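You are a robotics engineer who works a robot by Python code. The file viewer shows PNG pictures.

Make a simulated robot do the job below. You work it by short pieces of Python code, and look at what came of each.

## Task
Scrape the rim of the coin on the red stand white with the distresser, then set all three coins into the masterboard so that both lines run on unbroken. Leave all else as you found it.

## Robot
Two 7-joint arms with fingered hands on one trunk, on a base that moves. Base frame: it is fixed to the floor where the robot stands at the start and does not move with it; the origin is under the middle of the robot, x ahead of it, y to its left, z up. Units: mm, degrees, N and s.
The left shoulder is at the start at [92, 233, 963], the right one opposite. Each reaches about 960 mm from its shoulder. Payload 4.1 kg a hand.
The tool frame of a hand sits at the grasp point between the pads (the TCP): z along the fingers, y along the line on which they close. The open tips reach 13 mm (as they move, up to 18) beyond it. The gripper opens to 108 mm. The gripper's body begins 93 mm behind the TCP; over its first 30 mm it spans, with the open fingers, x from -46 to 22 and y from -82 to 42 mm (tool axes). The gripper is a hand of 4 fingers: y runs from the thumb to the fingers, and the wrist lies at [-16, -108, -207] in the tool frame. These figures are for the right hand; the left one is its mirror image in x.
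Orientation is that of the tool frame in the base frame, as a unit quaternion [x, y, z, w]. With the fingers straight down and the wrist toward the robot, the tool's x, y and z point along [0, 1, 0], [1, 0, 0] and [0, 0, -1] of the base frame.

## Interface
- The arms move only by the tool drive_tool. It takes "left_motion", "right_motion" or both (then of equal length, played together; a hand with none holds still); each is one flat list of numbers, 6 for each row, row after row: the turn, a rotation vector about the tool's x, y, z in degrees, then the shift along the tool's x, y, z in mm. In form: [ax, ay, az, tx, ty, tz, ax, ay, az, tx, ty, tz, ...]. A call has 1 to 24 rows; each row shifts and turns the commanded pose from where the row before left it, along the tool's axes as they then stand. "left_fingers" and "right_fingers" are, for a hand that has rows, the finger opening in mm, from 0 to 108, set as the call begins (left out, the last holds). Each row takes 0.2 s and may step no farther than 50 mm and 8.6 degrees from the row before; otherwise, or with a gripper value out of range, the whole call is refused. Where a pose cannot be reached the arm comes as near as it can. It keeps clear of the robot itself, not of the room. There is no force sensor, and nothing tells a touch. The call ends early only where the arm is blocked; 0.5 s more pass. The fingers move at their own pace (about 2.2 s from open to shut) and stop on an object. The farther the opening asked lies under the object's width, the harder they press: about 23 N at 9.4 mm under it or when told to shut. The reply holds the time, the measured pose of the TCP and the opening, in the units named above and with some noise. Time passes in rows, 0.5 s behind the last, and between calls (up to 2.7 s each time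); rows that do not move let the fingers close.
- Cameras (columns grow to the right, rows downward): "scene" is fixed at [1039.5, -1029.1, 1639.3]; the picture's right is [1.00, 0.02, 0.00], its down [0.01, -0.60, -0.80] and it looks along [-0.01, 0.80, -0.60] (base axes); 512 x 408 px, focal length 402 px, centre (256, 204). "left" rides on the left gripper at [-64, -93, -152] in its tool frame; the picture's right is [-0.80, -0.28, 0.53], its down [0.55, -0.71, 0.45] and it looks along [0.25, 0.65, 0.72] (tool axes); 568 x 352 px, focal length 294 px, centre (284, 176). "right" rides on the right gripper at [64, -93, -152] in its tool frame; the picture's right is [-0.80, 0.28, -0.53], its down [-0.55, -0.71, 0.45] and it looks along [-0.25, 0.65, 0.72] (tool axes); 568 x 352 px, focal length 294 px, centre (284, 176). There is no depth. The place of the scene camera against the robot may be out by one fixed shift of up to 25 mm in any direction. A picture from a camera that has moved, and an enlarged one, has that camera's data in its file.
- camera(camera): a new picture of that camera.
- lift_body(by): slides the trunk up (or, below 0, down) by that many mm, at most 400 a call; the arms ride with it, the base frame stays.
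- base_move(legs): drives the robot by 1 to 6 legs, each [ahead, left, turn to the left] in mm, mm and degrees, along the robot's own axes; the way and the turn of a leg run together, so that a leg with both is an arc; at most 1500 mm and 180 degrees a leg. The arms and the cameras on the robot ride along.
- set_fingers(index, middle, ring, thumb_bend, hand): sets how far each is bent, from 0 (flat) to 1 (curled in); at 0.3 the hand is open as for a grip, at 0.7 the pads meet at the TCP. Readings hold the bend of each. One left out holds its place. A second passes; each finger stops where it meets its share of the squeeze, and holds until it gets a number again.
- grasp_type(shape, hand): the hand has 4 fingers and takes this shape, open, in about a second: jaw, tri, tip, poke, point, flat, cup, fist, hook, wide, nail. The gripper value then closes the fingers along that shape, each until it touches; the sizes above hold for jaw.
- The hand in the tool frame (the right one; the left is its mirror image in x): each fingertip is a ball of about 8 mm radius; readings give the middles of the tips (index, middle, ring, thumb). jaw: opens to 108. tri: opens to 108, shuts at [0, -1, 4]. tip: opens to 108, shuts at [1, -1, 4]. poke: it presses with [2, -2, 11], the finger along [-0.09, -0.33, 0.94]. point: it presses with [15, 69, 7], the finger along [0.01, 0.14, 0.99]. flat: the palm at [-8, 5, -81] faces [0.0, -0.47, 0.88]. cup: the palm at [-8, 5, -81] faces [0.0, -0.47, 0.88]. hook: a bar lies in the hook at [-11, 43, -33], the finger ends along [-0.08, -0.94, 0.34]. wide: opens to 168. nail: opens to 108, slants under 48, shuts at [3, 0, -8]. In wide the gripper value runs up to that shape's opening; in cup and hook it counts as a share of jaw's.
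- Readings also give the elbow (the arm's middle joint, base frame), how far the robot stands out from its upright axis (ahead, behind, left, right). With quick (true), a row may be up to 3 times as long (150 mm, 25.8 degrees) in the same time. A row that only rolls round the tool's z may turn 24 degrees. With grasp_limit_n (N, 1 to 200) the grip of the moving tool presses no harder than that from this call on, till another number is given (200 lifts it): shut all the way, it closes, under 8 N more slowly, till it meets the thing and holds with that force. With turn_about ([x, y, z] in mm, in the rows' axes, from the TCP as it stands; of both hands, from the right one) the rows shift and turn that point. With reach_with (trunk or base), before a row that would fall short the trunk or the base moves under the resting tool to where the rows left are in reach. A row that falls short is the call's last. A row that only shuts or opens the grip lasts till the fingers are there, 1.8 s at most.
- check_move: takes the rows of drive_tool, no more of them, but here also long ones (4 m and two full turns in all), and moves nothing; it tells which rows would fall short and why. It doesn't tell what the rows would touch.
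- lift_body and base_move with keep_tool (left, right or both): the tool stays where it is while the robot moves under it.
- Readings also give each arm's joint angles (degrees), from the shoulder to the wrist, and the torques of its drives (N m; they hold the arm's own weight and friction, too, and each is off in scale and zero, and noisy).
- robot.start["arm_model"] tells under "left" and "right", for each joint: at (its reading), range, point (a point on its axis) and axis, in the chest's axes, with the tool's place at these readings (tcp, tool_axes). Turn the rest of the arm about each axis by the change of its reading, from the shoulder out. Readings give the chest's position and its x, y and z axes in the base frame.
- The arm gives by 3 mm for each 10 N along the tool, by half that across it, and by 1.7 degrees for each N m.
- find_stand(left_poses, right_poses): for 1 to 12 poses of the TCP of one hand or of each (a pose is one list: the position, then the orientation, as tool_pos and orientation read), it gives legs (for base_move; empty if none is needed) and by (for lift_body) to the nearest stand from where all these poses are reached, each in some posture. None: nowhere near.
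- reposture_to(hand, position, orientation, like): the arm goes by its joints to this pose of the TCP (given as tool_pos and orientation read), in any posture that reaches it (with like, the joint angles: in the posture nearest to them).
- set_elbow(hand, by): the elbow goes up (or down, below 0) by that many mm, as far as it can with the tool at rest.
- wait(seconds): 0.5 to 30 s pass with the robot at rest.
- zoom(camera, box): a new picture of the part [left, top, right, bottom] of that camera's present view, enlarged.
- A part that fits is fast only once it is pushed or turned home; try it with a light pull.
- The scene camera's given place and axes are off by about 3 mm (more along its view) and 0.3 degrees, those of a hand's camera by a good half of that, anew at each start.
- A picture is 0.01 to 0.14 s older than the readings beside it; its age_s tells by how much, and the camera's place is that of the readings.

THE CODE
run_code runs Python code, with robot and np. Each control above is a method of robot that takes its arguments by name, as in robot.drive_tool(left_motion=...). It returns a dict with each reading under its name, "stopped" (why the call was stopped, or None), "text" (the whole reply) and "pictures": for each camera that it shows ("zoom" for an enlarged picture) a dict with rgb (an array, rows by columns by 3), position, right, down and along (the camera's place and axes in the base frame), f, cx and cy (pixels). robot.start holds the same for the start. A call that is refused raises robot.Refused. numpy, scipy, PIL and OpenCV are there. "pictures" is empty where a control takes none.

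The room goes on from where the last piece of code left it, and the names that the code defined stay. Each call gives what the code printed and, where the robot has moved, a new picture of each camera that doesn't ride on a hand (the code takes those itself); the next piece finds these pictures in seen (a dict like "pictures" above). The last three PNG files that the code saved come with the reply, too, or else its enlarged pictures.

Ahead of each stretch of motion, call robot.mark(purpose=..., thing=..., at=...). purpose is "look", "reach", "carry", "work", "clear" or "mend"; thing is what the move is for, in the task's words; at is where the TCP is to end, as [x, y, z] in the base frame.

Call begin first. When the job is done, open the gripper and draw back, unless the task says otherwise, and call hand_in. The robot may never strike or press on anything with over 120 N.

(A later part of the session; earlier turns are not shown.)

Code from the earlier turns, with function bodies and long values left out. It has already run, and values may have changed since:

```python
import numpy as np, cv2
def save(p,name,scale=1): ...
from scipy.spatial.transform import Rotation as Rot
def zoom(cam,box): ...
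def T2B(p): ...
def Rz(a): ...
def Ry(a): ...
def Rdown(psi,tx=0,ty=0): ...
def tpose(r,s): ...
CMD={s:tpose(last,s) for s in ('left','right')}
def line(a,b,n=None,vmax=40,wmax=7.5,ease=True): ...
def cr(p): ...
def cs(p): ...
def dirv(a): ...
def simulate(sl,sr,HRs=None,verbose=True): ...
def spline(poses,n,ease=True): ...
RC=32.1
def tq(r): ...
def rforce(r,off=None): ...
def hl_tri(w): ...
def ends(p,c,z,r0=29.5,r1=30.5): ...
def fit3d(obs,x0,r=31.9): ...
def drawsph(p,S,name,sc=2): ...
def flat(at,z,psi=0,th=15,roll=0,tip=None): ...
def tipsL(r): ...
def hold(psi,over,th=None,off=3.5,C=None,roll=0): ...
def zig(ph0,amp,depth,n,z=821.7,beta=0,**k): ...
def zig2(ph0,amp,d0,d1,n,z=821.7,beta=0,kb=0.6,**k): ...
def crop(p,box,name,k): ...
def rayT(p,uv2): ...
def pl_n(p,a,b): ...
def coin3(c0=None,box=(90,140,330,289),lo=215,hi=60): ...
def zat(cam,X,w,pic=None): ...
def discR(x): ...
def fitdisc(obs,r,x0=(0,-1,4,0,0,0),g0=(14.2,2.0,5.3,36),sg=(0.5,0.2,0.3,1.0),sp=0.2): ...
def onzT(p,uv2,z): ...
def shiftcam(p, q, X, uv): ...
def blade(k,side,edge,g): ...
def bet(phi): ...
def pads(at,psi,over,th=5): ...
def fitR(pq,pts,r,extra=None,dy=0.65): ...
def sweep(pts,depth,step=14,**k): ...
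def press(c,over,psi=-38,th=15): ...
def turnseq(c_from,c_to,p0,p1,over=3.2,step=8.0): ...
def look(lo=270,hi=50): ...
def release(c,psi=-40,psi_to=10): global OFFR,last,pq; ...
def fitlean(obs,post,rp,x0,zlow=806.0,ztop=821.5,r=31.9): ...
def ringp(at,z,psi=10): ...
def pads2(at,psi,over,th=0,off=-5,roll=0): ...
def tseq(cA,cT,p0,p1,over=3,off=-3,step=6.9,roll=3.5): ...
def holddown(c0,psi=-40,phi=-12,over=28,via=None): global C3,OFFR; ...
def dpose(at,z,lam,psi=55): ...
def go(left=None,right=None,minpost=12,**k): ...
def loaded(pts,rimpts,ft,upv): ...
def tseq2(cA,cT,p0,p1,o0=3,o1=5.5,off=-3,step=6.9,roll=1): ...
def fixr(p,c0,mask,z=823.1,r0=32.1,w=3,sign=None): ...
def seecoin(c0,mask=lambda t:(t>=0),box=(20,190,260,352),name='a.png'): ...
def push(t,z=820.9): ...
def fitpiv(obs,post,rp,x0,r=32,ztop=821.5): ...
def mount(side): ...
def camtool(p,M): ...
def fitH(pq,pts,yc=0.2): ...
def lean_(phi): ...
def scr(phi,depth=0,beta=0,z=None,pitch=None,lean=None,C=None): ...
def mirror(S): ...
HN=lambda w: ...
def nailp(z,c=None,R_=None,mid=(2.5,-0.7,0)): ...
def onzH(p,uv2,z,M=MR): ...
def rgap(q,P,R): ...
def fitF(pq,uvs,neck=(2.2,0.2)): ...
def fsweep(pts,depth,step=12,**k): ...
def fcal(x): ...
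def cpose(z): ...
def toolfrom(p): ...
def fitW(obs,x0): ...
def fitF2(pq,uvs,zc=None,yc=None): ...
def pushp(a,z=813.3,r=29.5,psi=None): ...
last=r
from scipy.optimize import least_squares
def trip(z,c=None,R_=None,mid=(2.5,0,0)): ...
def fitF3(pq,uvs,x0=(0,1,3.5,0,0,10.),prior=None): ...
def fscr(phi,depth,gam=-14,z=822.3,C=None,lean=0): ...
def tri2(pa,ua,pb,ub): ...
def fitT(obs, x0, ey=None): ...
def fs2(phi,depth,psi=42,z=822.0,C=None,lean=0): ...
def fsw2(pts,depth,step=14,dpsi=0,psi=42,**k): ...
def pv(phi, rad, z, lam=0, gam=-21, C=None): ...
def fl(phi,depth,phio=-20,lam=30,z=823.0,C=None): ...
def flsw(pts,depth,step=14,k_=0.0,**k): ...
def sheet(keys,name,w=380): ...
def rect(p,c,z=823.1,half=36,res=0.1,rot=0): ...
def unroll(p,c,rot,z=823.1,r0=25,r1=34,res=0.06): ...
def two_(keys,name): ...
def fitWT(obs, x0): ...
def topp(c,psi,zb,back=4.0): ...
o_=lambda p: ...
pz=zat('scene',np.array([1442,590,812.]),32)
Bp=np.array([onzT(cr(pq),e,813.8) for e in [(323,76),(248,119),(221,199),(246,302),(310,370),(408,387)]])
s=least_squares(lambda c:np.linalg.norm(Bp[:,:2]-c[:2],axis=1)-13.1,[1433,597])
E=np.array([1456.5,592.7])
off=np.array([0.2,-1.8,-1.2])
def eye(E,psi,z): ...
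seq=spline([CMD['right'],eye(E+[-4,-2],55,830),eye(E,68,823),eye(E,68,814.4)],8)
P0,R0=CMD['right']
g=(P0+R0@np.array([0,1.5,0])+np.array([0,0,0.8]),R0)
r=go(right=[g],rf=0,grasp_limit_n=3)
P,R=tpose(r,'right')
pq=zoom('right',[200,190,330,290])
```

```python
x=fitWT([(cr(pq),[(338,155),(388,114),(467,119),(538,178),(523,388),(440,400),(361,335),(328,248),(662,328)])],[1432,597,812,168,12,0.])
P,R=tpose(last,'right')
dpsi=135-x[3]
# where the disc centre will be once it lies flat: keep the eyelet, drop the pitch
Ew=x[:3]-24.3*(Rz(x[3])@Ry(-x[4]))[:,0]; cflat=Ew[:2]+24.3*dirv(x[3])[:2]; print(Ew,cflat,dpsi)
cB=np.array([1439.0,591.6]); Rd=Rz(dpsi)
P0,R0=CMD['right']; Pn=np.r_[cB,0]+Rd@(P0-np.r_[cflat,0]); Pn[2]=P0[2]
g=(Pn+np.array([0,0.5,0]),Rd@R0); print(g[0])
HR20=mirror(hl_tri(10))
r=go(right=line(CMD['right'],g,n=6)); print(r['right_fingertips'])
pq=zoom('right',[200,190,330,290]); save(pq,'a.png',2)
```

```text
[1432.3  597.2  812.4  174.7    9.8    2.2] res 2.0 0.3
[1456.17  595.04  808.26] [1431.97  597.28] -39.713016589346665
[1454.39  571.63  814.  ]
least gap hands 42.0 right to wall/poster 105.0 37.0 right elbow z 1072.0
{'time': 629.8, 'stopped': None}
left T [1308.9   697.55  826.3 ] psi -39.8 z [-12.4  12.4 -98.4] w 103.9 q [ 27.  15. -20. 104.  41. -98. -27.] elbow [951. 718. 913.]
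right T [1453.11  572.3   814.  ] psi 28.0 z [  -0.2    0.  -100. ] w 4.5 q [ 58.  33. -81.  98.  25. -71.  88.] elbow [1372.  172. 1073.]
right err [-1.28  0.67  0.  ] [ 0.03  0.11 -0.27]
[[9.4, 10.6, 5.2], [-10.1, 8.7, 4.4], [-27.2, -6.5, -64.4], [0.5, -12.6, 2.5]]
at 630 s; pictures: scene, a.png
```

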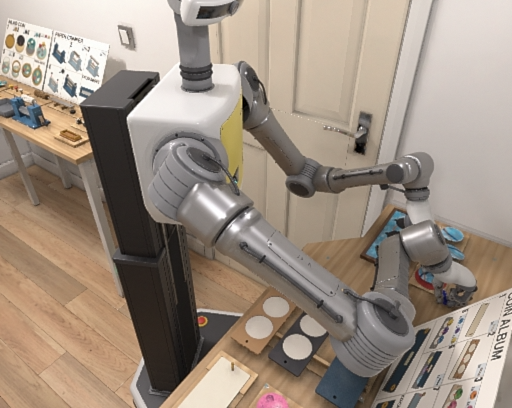

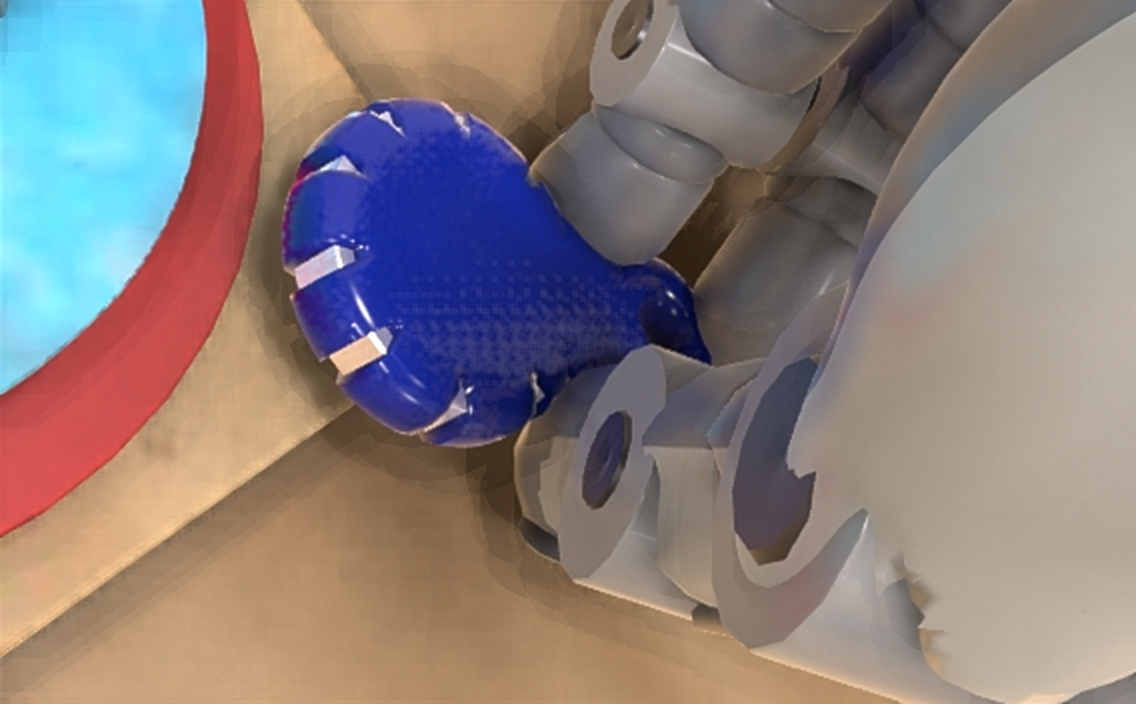

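```python
x=fitWT([(cr(pq),[(340,164),(390,119),(462,124),(532,178),(536,390),(458,404),(380,342),(342,256),None])],[1439,591,812,135,15,0.])
pz=zat('scene',np.array([1444,586,812.]),32); save(pz,'b.png',2)
pc=cr(pq); print(onzT(pc,(366,100),806),onzT(pc,(300,8),806),onzT(pc,(330,412),806),onzT(pc,(10,628),806))
```

```text
[1436.3  591.2  813.4  137.1   14.     5.8] res 1.5 0.4
[1444.53  607.53  806.  ] [1444.21  617.91  806.  ] [1424.46  586.46  806.  ] [1393.68  587.31  806.  ]
at 630 s; pictures: b.png
```

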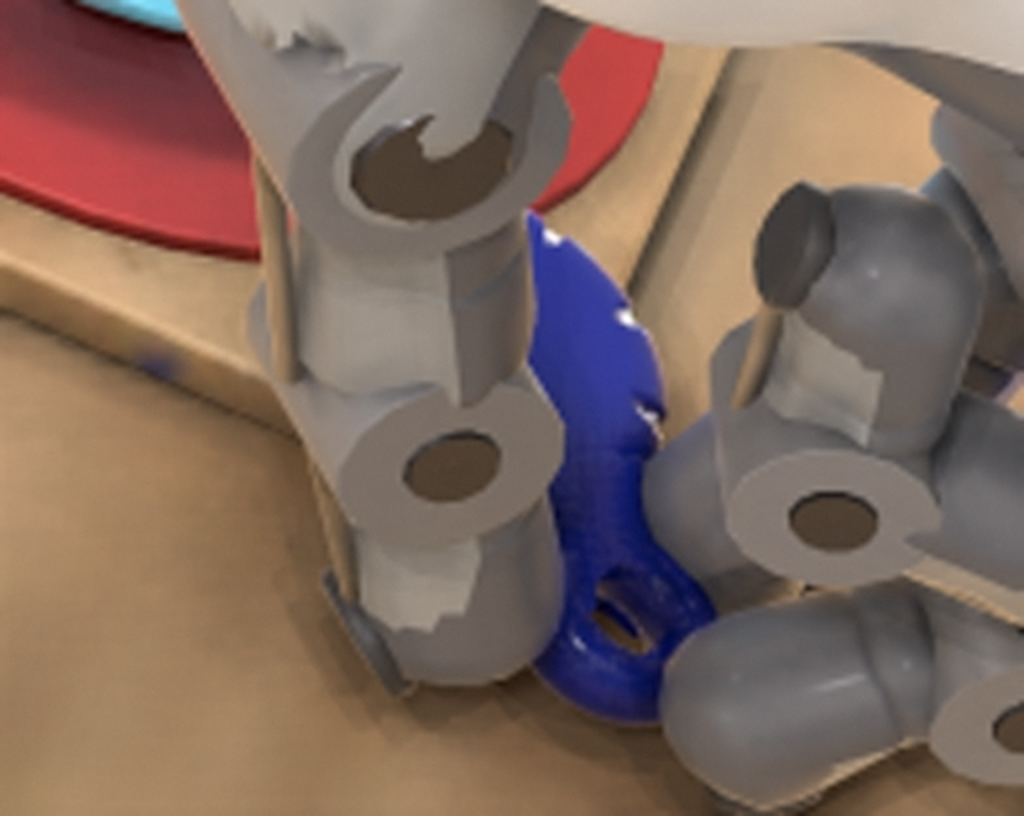

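```python
P0,R0=CMD['right']; g=(P0+np.array([1.2,0.3,0]),R0)
r=go(right=[g,g,g,g],rf=42,grasp_limit_n=5); print(r['right_fingertips'])
pq=zoom('right',[200,190,330,290]); save(pq,'a.png',2)
```

```text
least gap hands 59.0 right to wall/poster 110.0 68.0 right elbow z 1075.0
{'time': 631.1, 'stopped': None}
left T [1308.96  697.47  826.4 ] psi -39.8 z [-12.4  12.4 -98.4] w 103.9 q [ 27.  15. -20. 104.  41. -98. -27.] elbow [951. 718. 913.]
right T [1454.28  573.96  813.7 ] psi 28.0 z [  -0.1   -0.4 -100. ] w 32.5 q [ 58.  33. -81.  97.  25. -71.  88.] elbow [1373.  174. 1073.]
right err [-1.31  2.02 -0.3 ] [-0.22  0.05 -0.27]
[[9.3, 26.2, 5.0], [-10.1, 24.9, 3.6], [-26.7, -8.3, -60.4], [-2.3, -27.6, 2.3]]
at 631 s; pictures: scene, a.png
```

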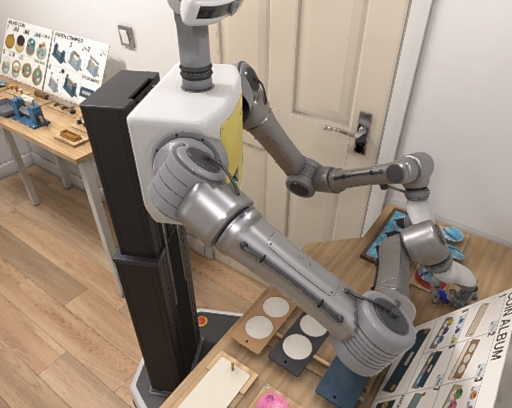

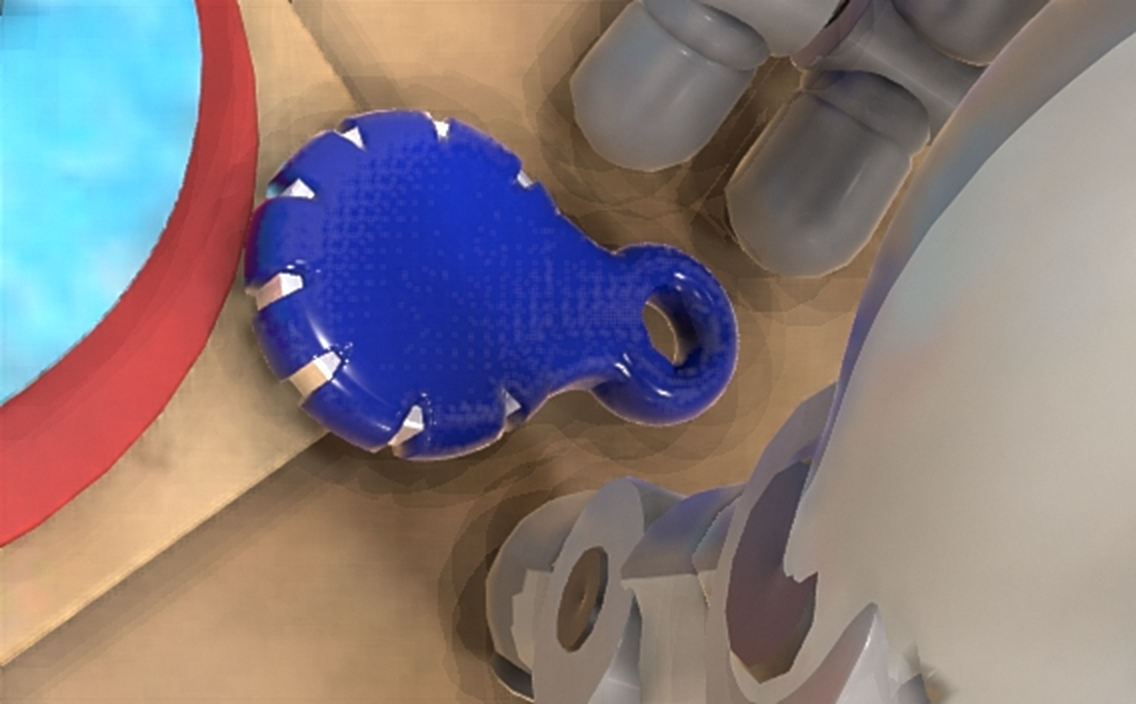

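```python
pc=cr(pq); uv=[(300,188),(352,138),(441,128),(524,179),(512,404),(415,415),(329,362),(291,283)]
Bp=np.array([onzT(pc,e,812.4) for e in uv]); s=least_squares(lambda c:np.linalg.norm(Bp[:,:2]-c[:2],axis=1)-c[2],[1440,591,13]); print(s.x.round(1),s.fun.round(1))
ey=onzT(pc,(668,325),811.5); print(np.degrees(np.arctan2(*(ey[:2]-s.x[:2])[::-1])),onzT(pc,(360,102),806),onzT(pc,(325,432),806))
DC=np.r_[s.x[:2],809.5]; Rg=Rdown(32.3)
g=trip(813.2,mid=(1.5,0.6,0)); g=(g[0]+np.array([0.4,-1.4,0]),g[1])
HR20=mirror(hl_tri(42))
robot.mark(purpose='reach',thing='distresser',at=list(T2B(g[0])))
r=go(right=line(CMD['right'],g,n=4))
P,R=tpose(r,'right'); tp=P+np.array(r['right_fingertips'])@R.T; print(tp.round(1)[[0,1,3]], (R.T@(DC-P)).round(1))
pq=zoom('right',[230,180,340,265]); save(pq,'a.png',2)
```

```text
[1439.   590.2   13.2] [ 0.2 -0.  -0.1 -0.   0.2 -0.2 -0.1 -0. ]
-42.84428563823599 [1446.42  606.42  806.  ] [1425.59  584.07  806.  ]
least gap hands 44.0 right to wall/poster 111.0 71.0 right elbow z 1075.0
{'time': 632.4, 'stopped': None}
left T [1309.27  696.84  827.6 ] psi -39.9 z [-11.8  12.4 -98.5] w 103.9 q [ 27.  15. -20. 104.  41. -97. -27.] elbow [951. 718. 913.]
right T [1439.6   589.84  813.9 ] psi 32.2 z [   0.1   -0.4 -100. ] w 39.8 q [ 58.  32. -82.  97.  25. -70.  85.] elbow [1370.  181. 1074.]
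right err [-0.14  2.61  0.7 ] [-0.25 -0.07 -0.07]
[[1459.3  612.3  810. ]
 [1469.5  597.5  810.1]
 [1415.2  572.3  810.4]] [ 0.6 -0.3  4.4]
at 632 s; pictures: scene, a.png
```

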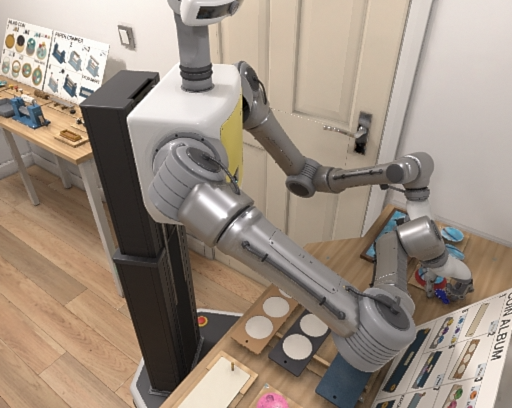

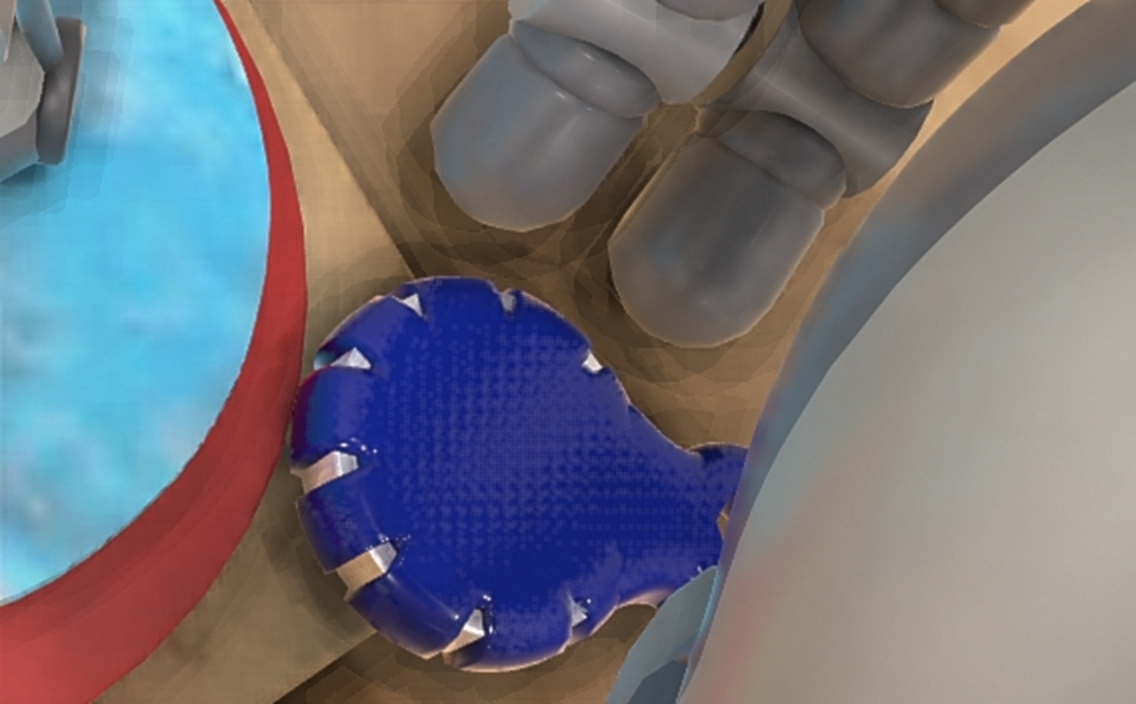

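```python
pc=cr(pq); uv=[(352,358),(412,302),(508,302),(592,362),(578,610),(476,622),(384,555),(344,463)]
Bp=np.array([onzT(pc,e,812.4) for e in uv]); s=least_squares(lambda c:np.linalg.norm(Bp[:,:2]-c[:2],axis=1)-c[2],[1440,591,13]); print(s.x.round(1))
P,R=tpose(last,'right'); dh=R.T@(np.r_[s.x[:2],809.5]-P); print(dh.round(1)); fitF3(pq,uv)
P0,R0=CMD['right']; g=(P0+R0@np.array([dh[0]-1.6,(dh[1]-1.0)*0.7,0])+np.array([0,0,-0.6]),R0)
r=go(right=[g],quiet=True)
r=go(right=[g],rf=0,grasp_limit_n=16)
print(r['right_fingertips'],r['right_gripper_width'],r['right_bend'])
pq=zoom('right',[230,180,340,265]); save(pq,'a.png',2)
pz=zat('scene',DC,36); save(pz,'b.png',2)
```

```text
[1438.5  592.3   13.2]
[2.6 0.4 4.4]
centre [ 1.8 -0.3  3.3] rot [  0.2  -0.1 -15.4] res 1.2
right err [0.04 3.02 0.2 ] [-0.25 -0.07 -0.07]
{'time': 634.3, 'stopped': None}
left T [1308.83  697.14  827.4 ] psi -39.9 z [-12.1  12.4 -98.5] w 103.9 q [ 27.  15. -20. 104.  41. -97. -27.] elbow [951. 718. 913.]
right T [1439.17  590.63  813.1 ] psi 32.2 z [   0.1   -0.4 -100. ] w 20.9 q [ 58.  32. -82.  97.  25. -70.  85.] elbow [1370.  183. 1074.]
right err [0.35 2.75 0.5 ] [-0.25 -0.07 -0.07]
[[9.7, 19.9, 4.1], [-8.6, 19.3, 3.7], [-27.2, -7.0, -61.3], [-0.8, -19.4, 3.1]] 20.9 [0.6, 0.62, 0.96, 0.62]
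at 634 s; pictures: scene, a.png, b.png
```

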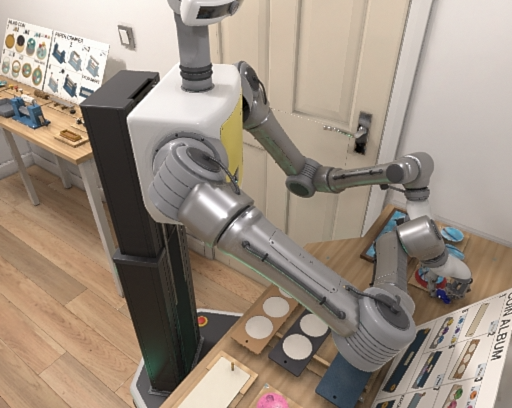

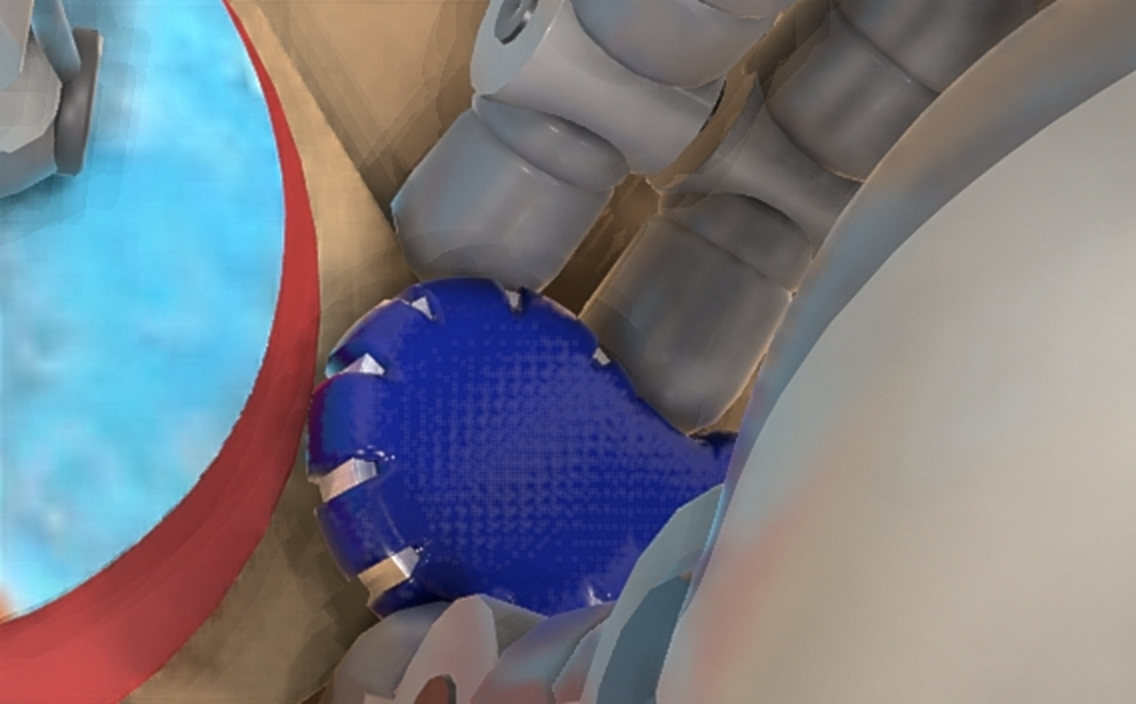

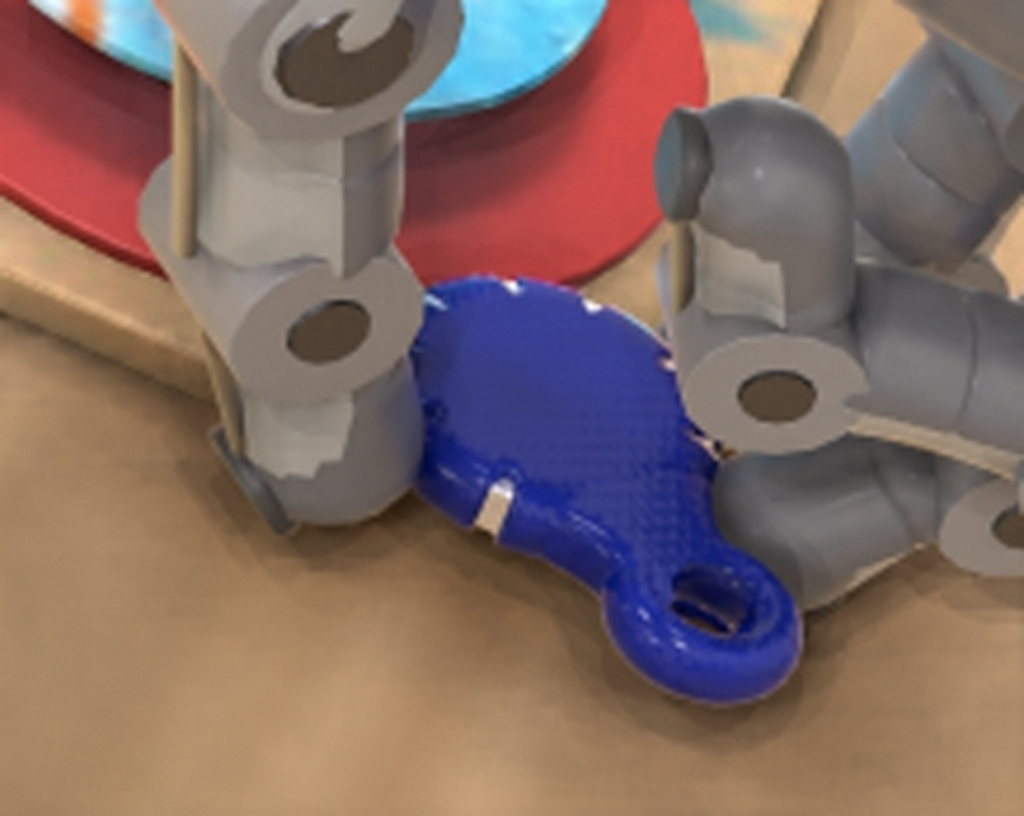

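```python
DF=np.array([2.0,0.9,3.6]); C3=np.array([1396.9,632.0,823.1]); OFF=np.array([0,-2.4,-0.5])
def fb(phi,depth,phic=-42,k_=0.33,z=822.3,lam=0,gam=-15):
    pe=phic+k_*(phi-phic)
    R_=Rdown(pe+90+gam)@Rot.from_rotvec(-np.array([-np.sin(np.radians(gam)),np.cos(np.radians(gam)),0])*np.radians(lam)).as_matrix()
    c=C3+(RC+15.2-depth)*dirv(phi); c[2]=z
    return c-R_@DF+OFF,R_
def fbs(pts,depth,step=13,**k):
    o=[]
    for p0,p1 in zip(pts[:-1],pts[1:]):
        n=int(np.ceil(abs(p1-p0)/step)); t=np.arange(1,n+1)/n; t=0.7*t+0.3*(3*t**2-2*t**3)
        o+=[fb(p,depth,**k) for p in p0+(p1-p0)*t]
    return o
HR20=mirror(hl_tri(26)); P0,R0=CMD['right']; g=fb(-42,-3)
robot.mark(purpose='reach',thing='rim of the coin on the red stand',at=list(T2B(g[0])))
r=go(right=spline([CMD['right'],(P0+np.array([0,0,9.]),R0),g],3))
print(r['right_fingertips']); OFFR=tq(r)
c,p=coin3(C3,lo=235,hi=45)
pq=zoom('right',[230,180,340,265]); save(pq,'a.png',2)
```

```text
least gap hands 34.0 right to wall/poster 126.0 87.0 right elbow z 1076.0
{'time': 635.4, 'stopped': None}
left T [1308.91  697.19  827.3 ] psi -39.9 z [-12.1  12.4 -98.5] w 103.9 q [ 27.  15. -20. 104.  41. -97. -27.] elbow [951. 718. 913.]
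right T [1433.58  595.77  825.2 ] psi 32.7 z [   0.1   -0.6 -100. ] w 21.7 q [ 59.  32. -81.  98.  26. -71.  85.] elbow [1369.  187. 1078.]
right err [-1.03  1.99 -0.2 ] [-0.36 -0.05 -0.28]
[[9.3, 19.7, 3.7], [-10.6, 17.8, 4.5], [-27.6, -5.1, -70.8], [-1.4, -18.9, 3.2]]
coin [1396.8   632.77   32.23] 0.03 {'orange': [(156.7, 4.0), (255.1, 5.5)], 'blue': [(227.9, 7.5)]}
at 635 s; pictures: scene, a.png
```

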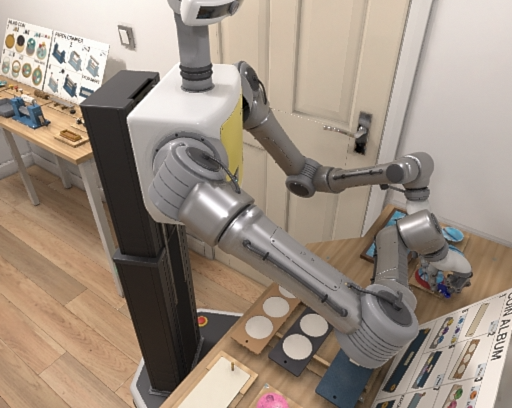

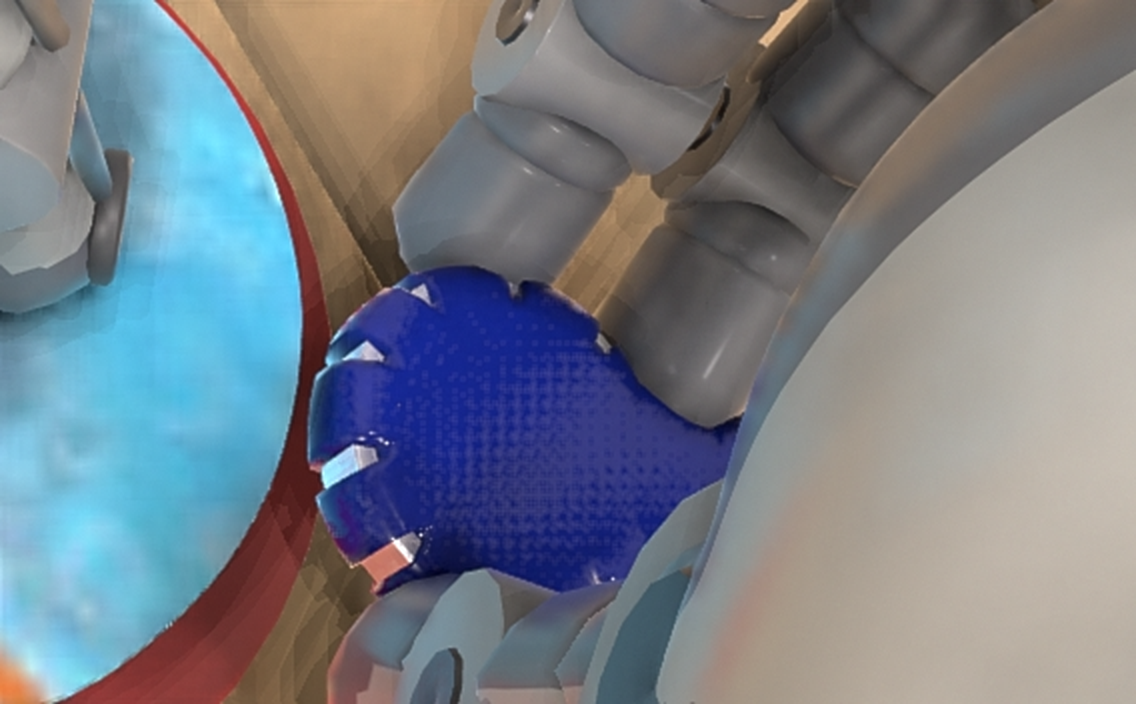

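```python
seq=[fb(-42,0),fb(-44,2.5)]+fbs([-44,-66,-18,-66,-18,-42],3.3,step=12.5)
print(len(seq))
robot.mark(purpose='work',thing='rim of the coin on the red stand',at=list(T2B(seq[-1][0])))
r=go(right=seq)
print(r['right_fingertips'],rforce(r)[0])
c,p=coin3(C3,lo=235,hi=45)
pq=zoom('right',[230,180,340,265]); save(pq,'a.png',2)
pz=zat('scene',np.array([1415,610,822.]),42); save(pz,'b.png',2)
```

```text
18
least gap hands 26.0 right to wall/poster 123.0 94.0 right elbow z 1065.0
{'time': 639.5, 'stopped': None}
left T [1308.99  697.25  827.3 ] psi -39.7 z [-12.3  12.3 -98.5] w 103.9 q [ 27.  15. -20. 104.  41. -97. -27.] elbow [948. 718. 916.]
right T [1431.37  599.34  828.5 ] psi 33.0 z [   0.7   -0.5 -100. ] w 21.0 q [ 60.  31. -81.  98.  25. -71.  85.] elbow [1372.  193. 1082.]
right err [1.43 1.35 3.1 ] [-0.31 -0.4   0.04]
[[8.1, 18.8, 4.7], [-9.0, 18.0, 3.8], [-27.5, -4.3, -71.0], [-1.4, -18.9, 3.2]] [-3.1  3.1]
coin [1398.4   632.14   32.04] 0.04 {'orange': [(255.0, 5.5)], 'blue': [(227.9, 8.5)]}
at 640 s; pictures: scene, a.png, b.png
```

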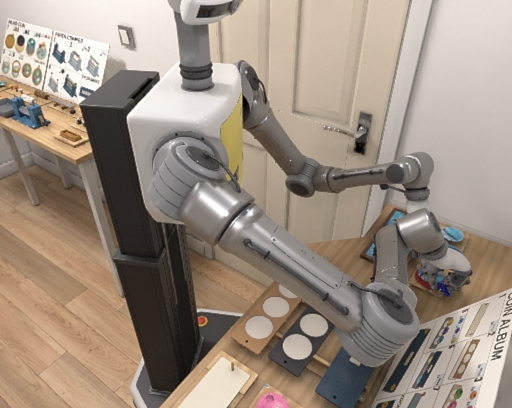

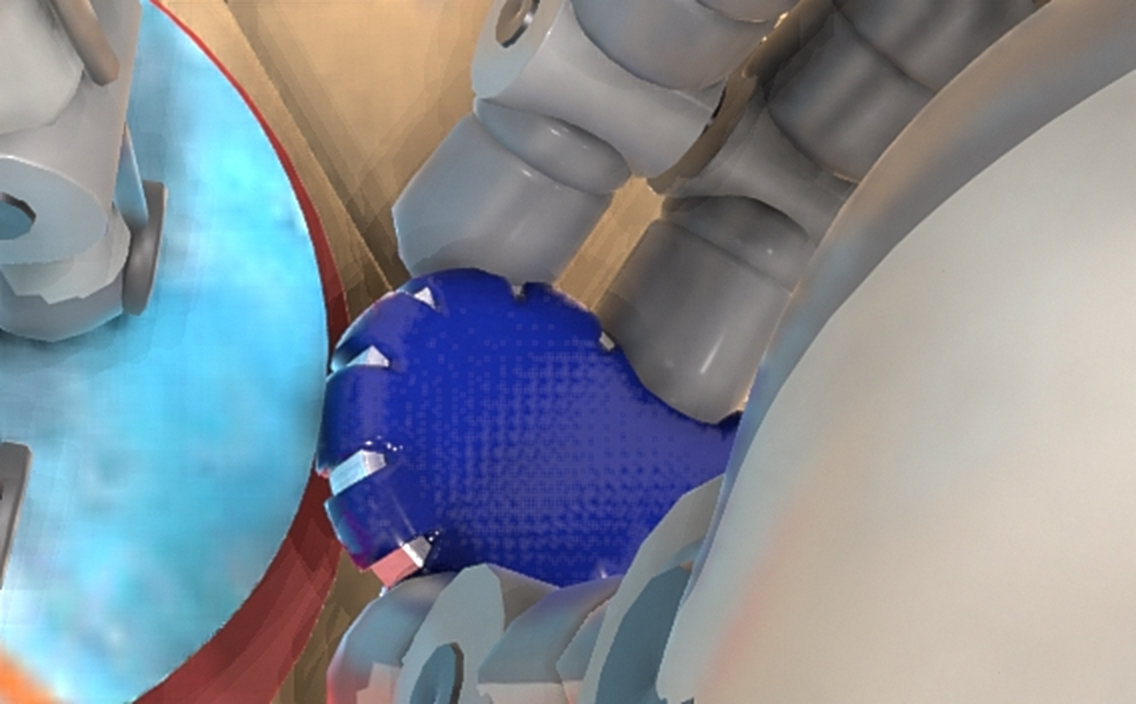

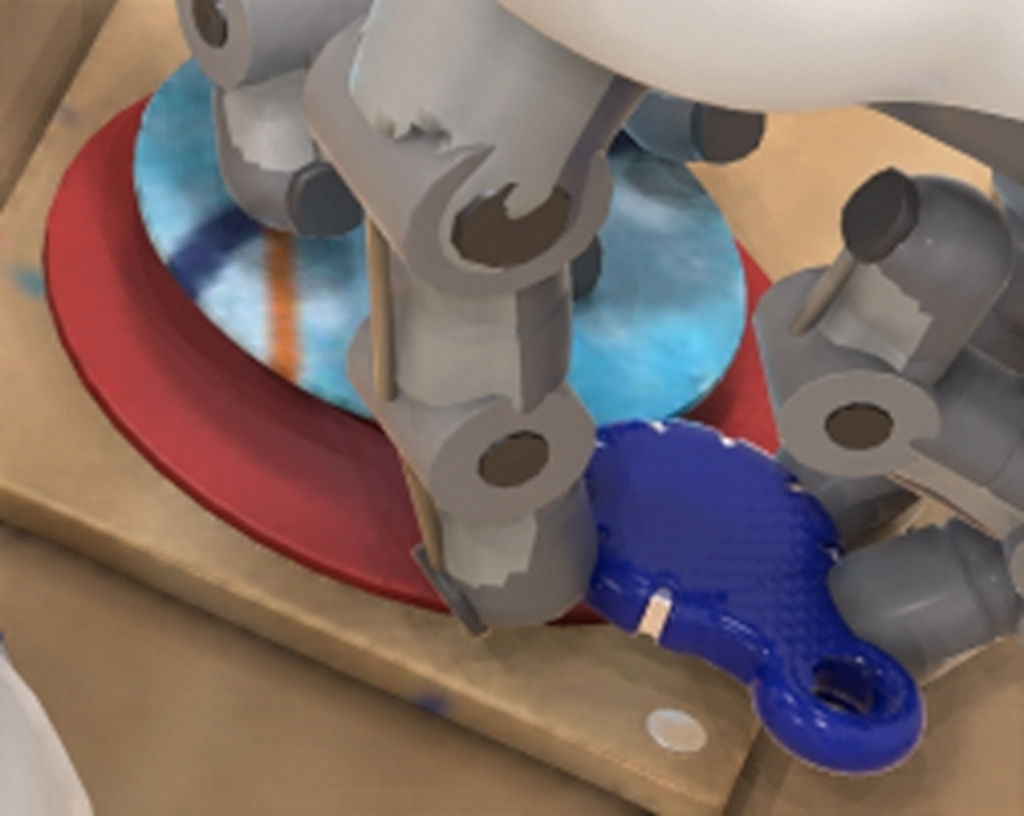

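```python
C3=np.array([1397.6,632.2,823.1]); DF=np.array([1.6,0.9,2.8]); OFF=np.array([-0.3,-1.8,-1.5])
kt=dict(lam=10,phic=-35)
seq=[fb(-42,-1.5,z=823.5),fb(-41,-1.5,z=829,lam=3),fb(-39,1,z=831.5,lam=7,phic=-38),fb(-37,3,z=831.5,**kt)]
o=simulate([tpose(last,'left')],fbs([-37,-62,-10],3,z=828,**kt),HR20,verbose=False); print(o[:,[0,4]].round().T)
robot.mark(purpose='work',thing='rim of the coin on the red stand',at=list(T2B(seq[-1][0])))
r=go(right=seq); OFFR=tq(r); rH=r
P,R=tpose(r,'right'); print(r['right_fingertips'],'centre',(P+R@DF).round(1))
c,p=coin3(C3,lo=235,hi=45)
pq=zoom('right',[230,180,340,265]); save(pq,'a.png',2)
pz=zat('scene',np.array([1425,608,824.]),36); save(pz,'b.png',2)
```

```text
[[ 18.  16.  18.  21.  21.  17.]
 [101. 101. 101. 101. 102. 103.]]
least gap hands 31.0 right to wall/poster 131.0 97.0 right elbow z 1078.0
{'time': 640.8, 'stopped': None}
left T [1308.7   698.02  826.8 ] psi -39.7 z [-12.1  12.1 -98.5] w 103.9 q [ 27.  15. -20. 104.  41. -97. -28.] elbow [948. 718. 916.]
right T [1432.25  603.71  834.9 ] psi 39.4 z [ 14.6 -10.4 -98.4] w 21.7 q [ 63.  29. -85.  98.  23. -75.  80.] elbow [1374.  210. 1095.]
right err [-0.34  1.49  1.91] [-0.11 -0.31 -0.19]
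[[8.8, 19.8, 3.9], [-9.0, 18.0, 3.8], [-27.5, -4.3, -71.0], [-1.4, -18.9, 3.2]] centre [1432.4  605.2  831.9]
coin [1397.45  634.02   32.14] 0.08 {'orange': [(255.5, 5.5)], 'blue': [(228.6, 9.0)]}
at 641 s; pictures: scene, a.png, b.png
```

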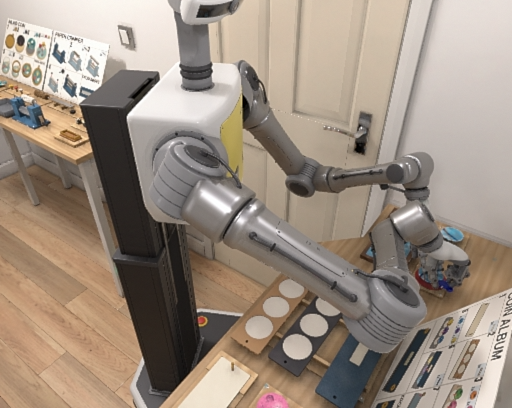

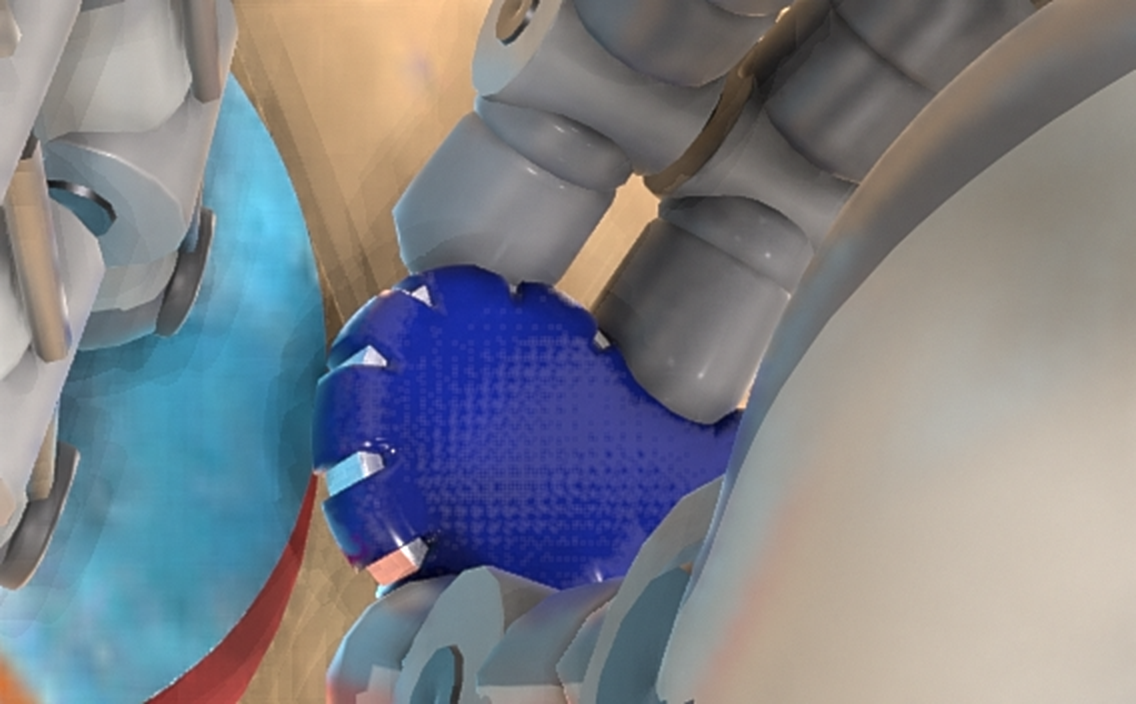

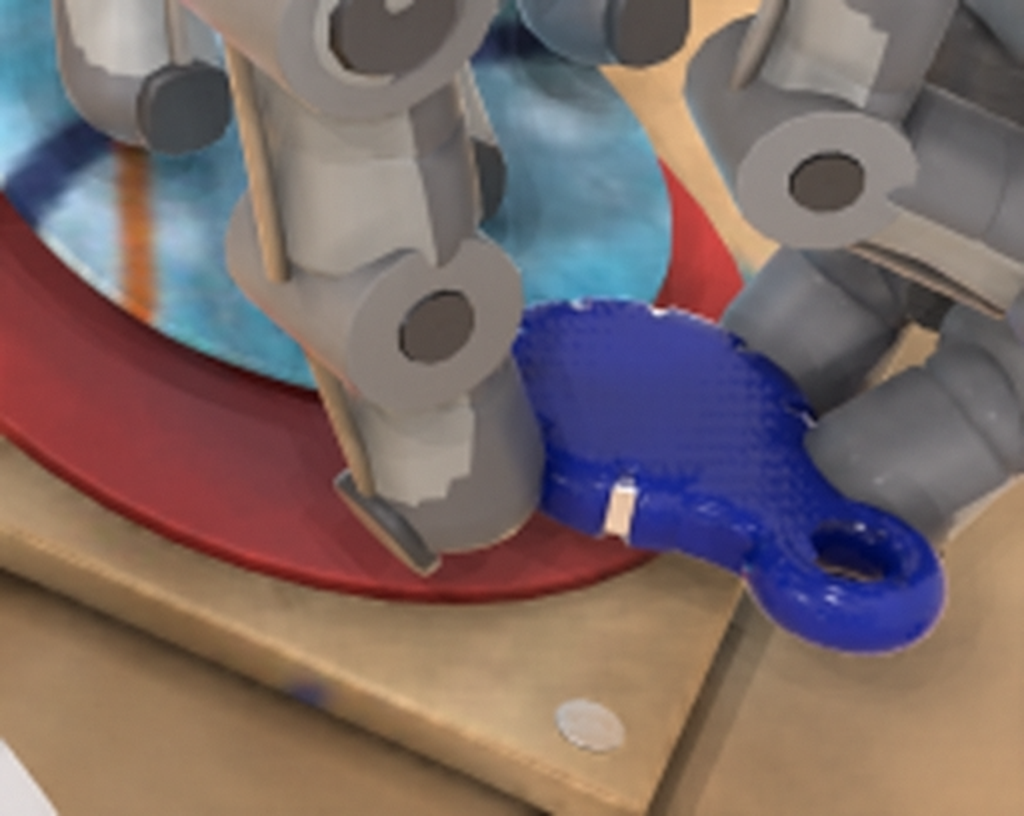

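```python
kt=dict(lam=10,phic=-35,k_=0.5)
seq=[fb(-37,4,z=829,**kt),fb(-39,4,z=827.2,**kt)]+fbs([-39,-60,-14,-60,-14,-37],4,step=12,z=826.8,**kt)
r=go(right=seq)
P,R=tpose(r,'right'); print(r['right_fingertips'],'centre',(P+R@DF).round(1),tq(r)-OFFR,np.array(r['right_joint torques'])-np.array(rH['right_joint torques']))
c,p=coin3(C3,lo=235,hi=45)
pq=zoom('right',[200,180,340,290]); save(pq,'a.png',2)
pz=zat('scene',np.array([1420,612,824.]),40); save(pz,'b.png',2)
```

```text
least gap hands 25.0 right to wall/poster 137.0 101.0 right elbow z 1074.0
{'time': 644.9, 'stopped': None}
left T [1308.69  697.16  826.3 ] psi -39.7 z [-12.3  12.3 -98.5] w 103.9 q [ 27.  15. -20. 104.  41. -97. -27.] elbow [948. 718. 916.]
right T [1431.94  603.98  829.1 ] psi 39.3 z [ 13.8 -10.4 -98.5] w 21.2 q [ 62.  29. -86.  97.  23. -75.  80.] elbow [1373.  214. 1090.]
right err [0.16 1.16 0.81] [-0.14  0.16  0.04]
[[9.8, 19.3, 3.7], [-10.2, 17.5, 4.0], [-27.5, -4.3, -71.0], [-1.4, -18.9, 3.2]] centre [1432.   605.5  826.1] [ 0.57  0.02 -0.02] [-1.17 -1.89 -2.12  0.13  0.58  0.02 -0.02]
coin [1396.64  632.49   31.98] 0.06 {'orange': [(131.9, 4.5), (255.2, 5.5)], 'blue': [(228.3, 8.5)]}
at 645 s; pictures: scene, a.png, b.png
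```

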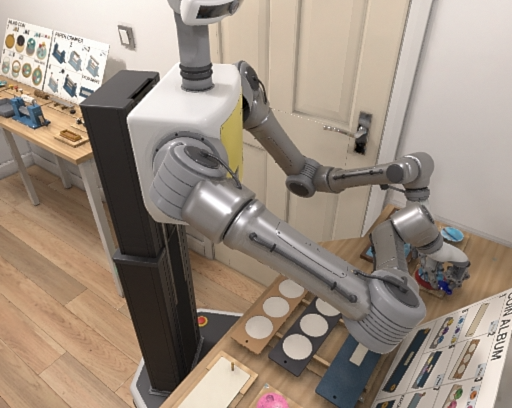

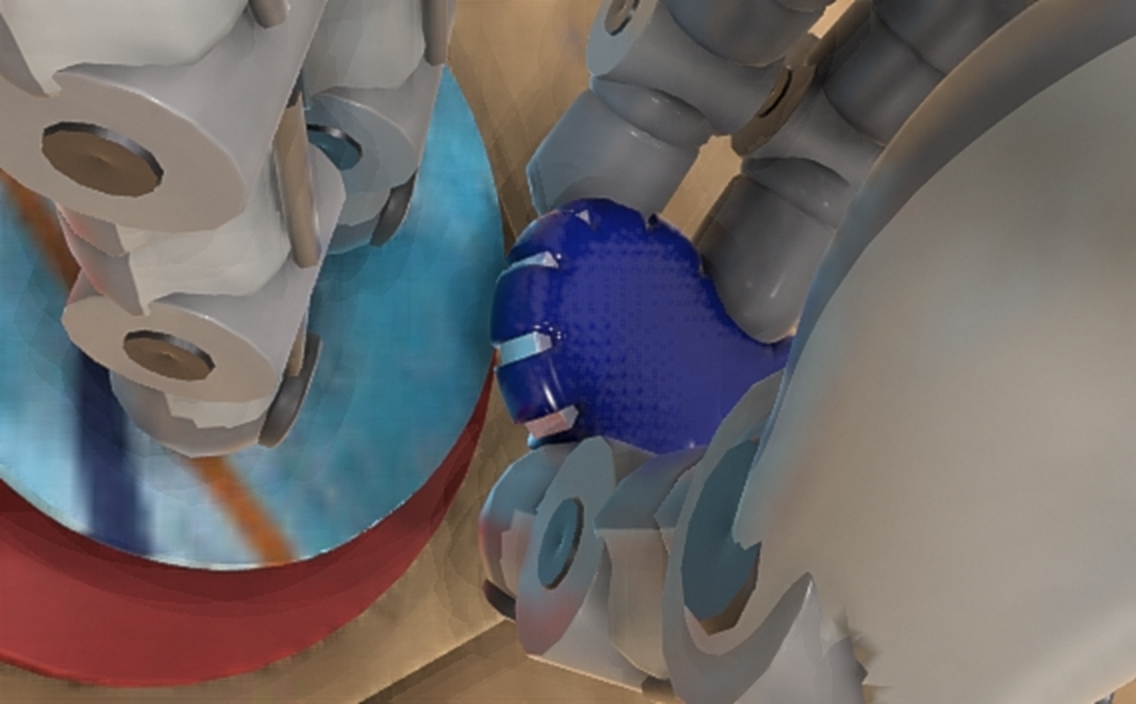

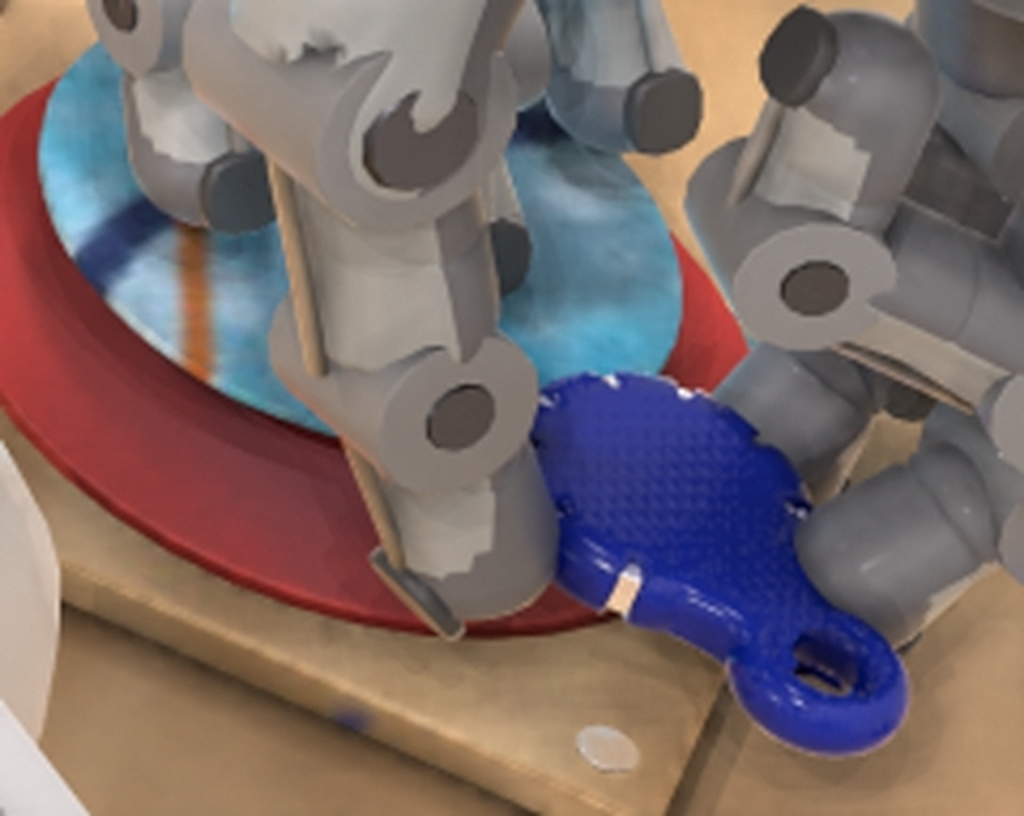

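```python
x=fitT([(cr(pq),[(546,259),(586,216),(652,221),None,(690,444),None,(569,415),(542,340),None]),(cs(pz),[(610,380),(686,393),(762,440),(796,509),(630,577),(565,507),None,(546,399),(826,655)])],[1.5,1,2,0,10,-15.])
P,R=tpose(last,'right'); R_=Rot.from_rotvec(np.radians(x[3:])).as_matrix(); print('front dir T',(R@R_[:,0]).round(2),'axis',(R@R_[:,2]).round(2))
```

```text
centre [1.6 3.1 2.9] rot [ -0.8   9.8 -17.3] res 6.4 front dir [ 0.94 -0.3  -0.17] T [1433.8  606.9  826.1]
front dir T [-0.83  0.55 -0.01] axis [ 0.02  0.02 -1.  ]
at 645 s; pictures: none, as the robot has not moved
```

```python
DF=np.array([1.6,1.8,2.9]); C3=np.array([1396.9,632.5,823.1]); OFF=np.array([0,-1.4,-0.9])
kt=dict(lam=10,phic=-36,k_=0.3)
seq=[fb(-37,-2,z=827.5,**kt),fb(-37,-2,z=822.3,**kt),fb(-38,2,z=822.3,**kt)]
for i in range(5): seq+=[fb(-60,5,z=822.3,**kt),fb(-36,5,z=822.3,**kt),fb(-12,5,z=822.3,**kt),fb(-36,5,z=822.3,**kt)]
r=go(right=seq,quick=True)
P,R=tpose(r,'right'); print(r['right_fingertips'],'centre',(P+R@DF).round(1),rforce(r)[0])
c,p=coin3(C3,lo=235,hi=45)
pq=zoom('right',[200,180,340,290]); save(pq,'a.png',2)
pz=zat('scene',np.array([1420,612,824.]),40); save(pz,'b.png',2)
```

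```text
least gap hands 22.0 right to wall/poster 139.0 100.0 right elbow z 1075.0
{'time': 650.0, 'stopped': None}
left T [1307.97  697.15  827.1 ] psi -39.7 z [-12.3  12.3 -98.5] w 103.9 q [ 27.  15. -20. 104.  41. -97. -27.] elbow [949. 716. 918.]
right T [1429.35  604.39  824.1 ] psi 39.1 z [ 14.4 -10.2 -98.4] w 0.0 q [ 62.  29. -86.  97.  22. -74.  81.] elbow [1371.  213. 1090.]
right err [-0.95  0.23 -0.34] [ 0.04 -0.22 -0.09]
[[11.1, 11.6, 3.5], [-9.9, -0.6, 0.9], [-27.5, -4.3, -71.0], [3.5, 2.7, 0.8]] centre [1430.2  606.5  821.1] [-0.6 -0.1]
coin [1396.09  632.35   31.65] 0.08 {'orange': [(129.8, 5.0), (254.9, 5.5)], 'blue': [(228.1, 9.0)]}
at 650 s; pictures: scene, a.png, b.png
```

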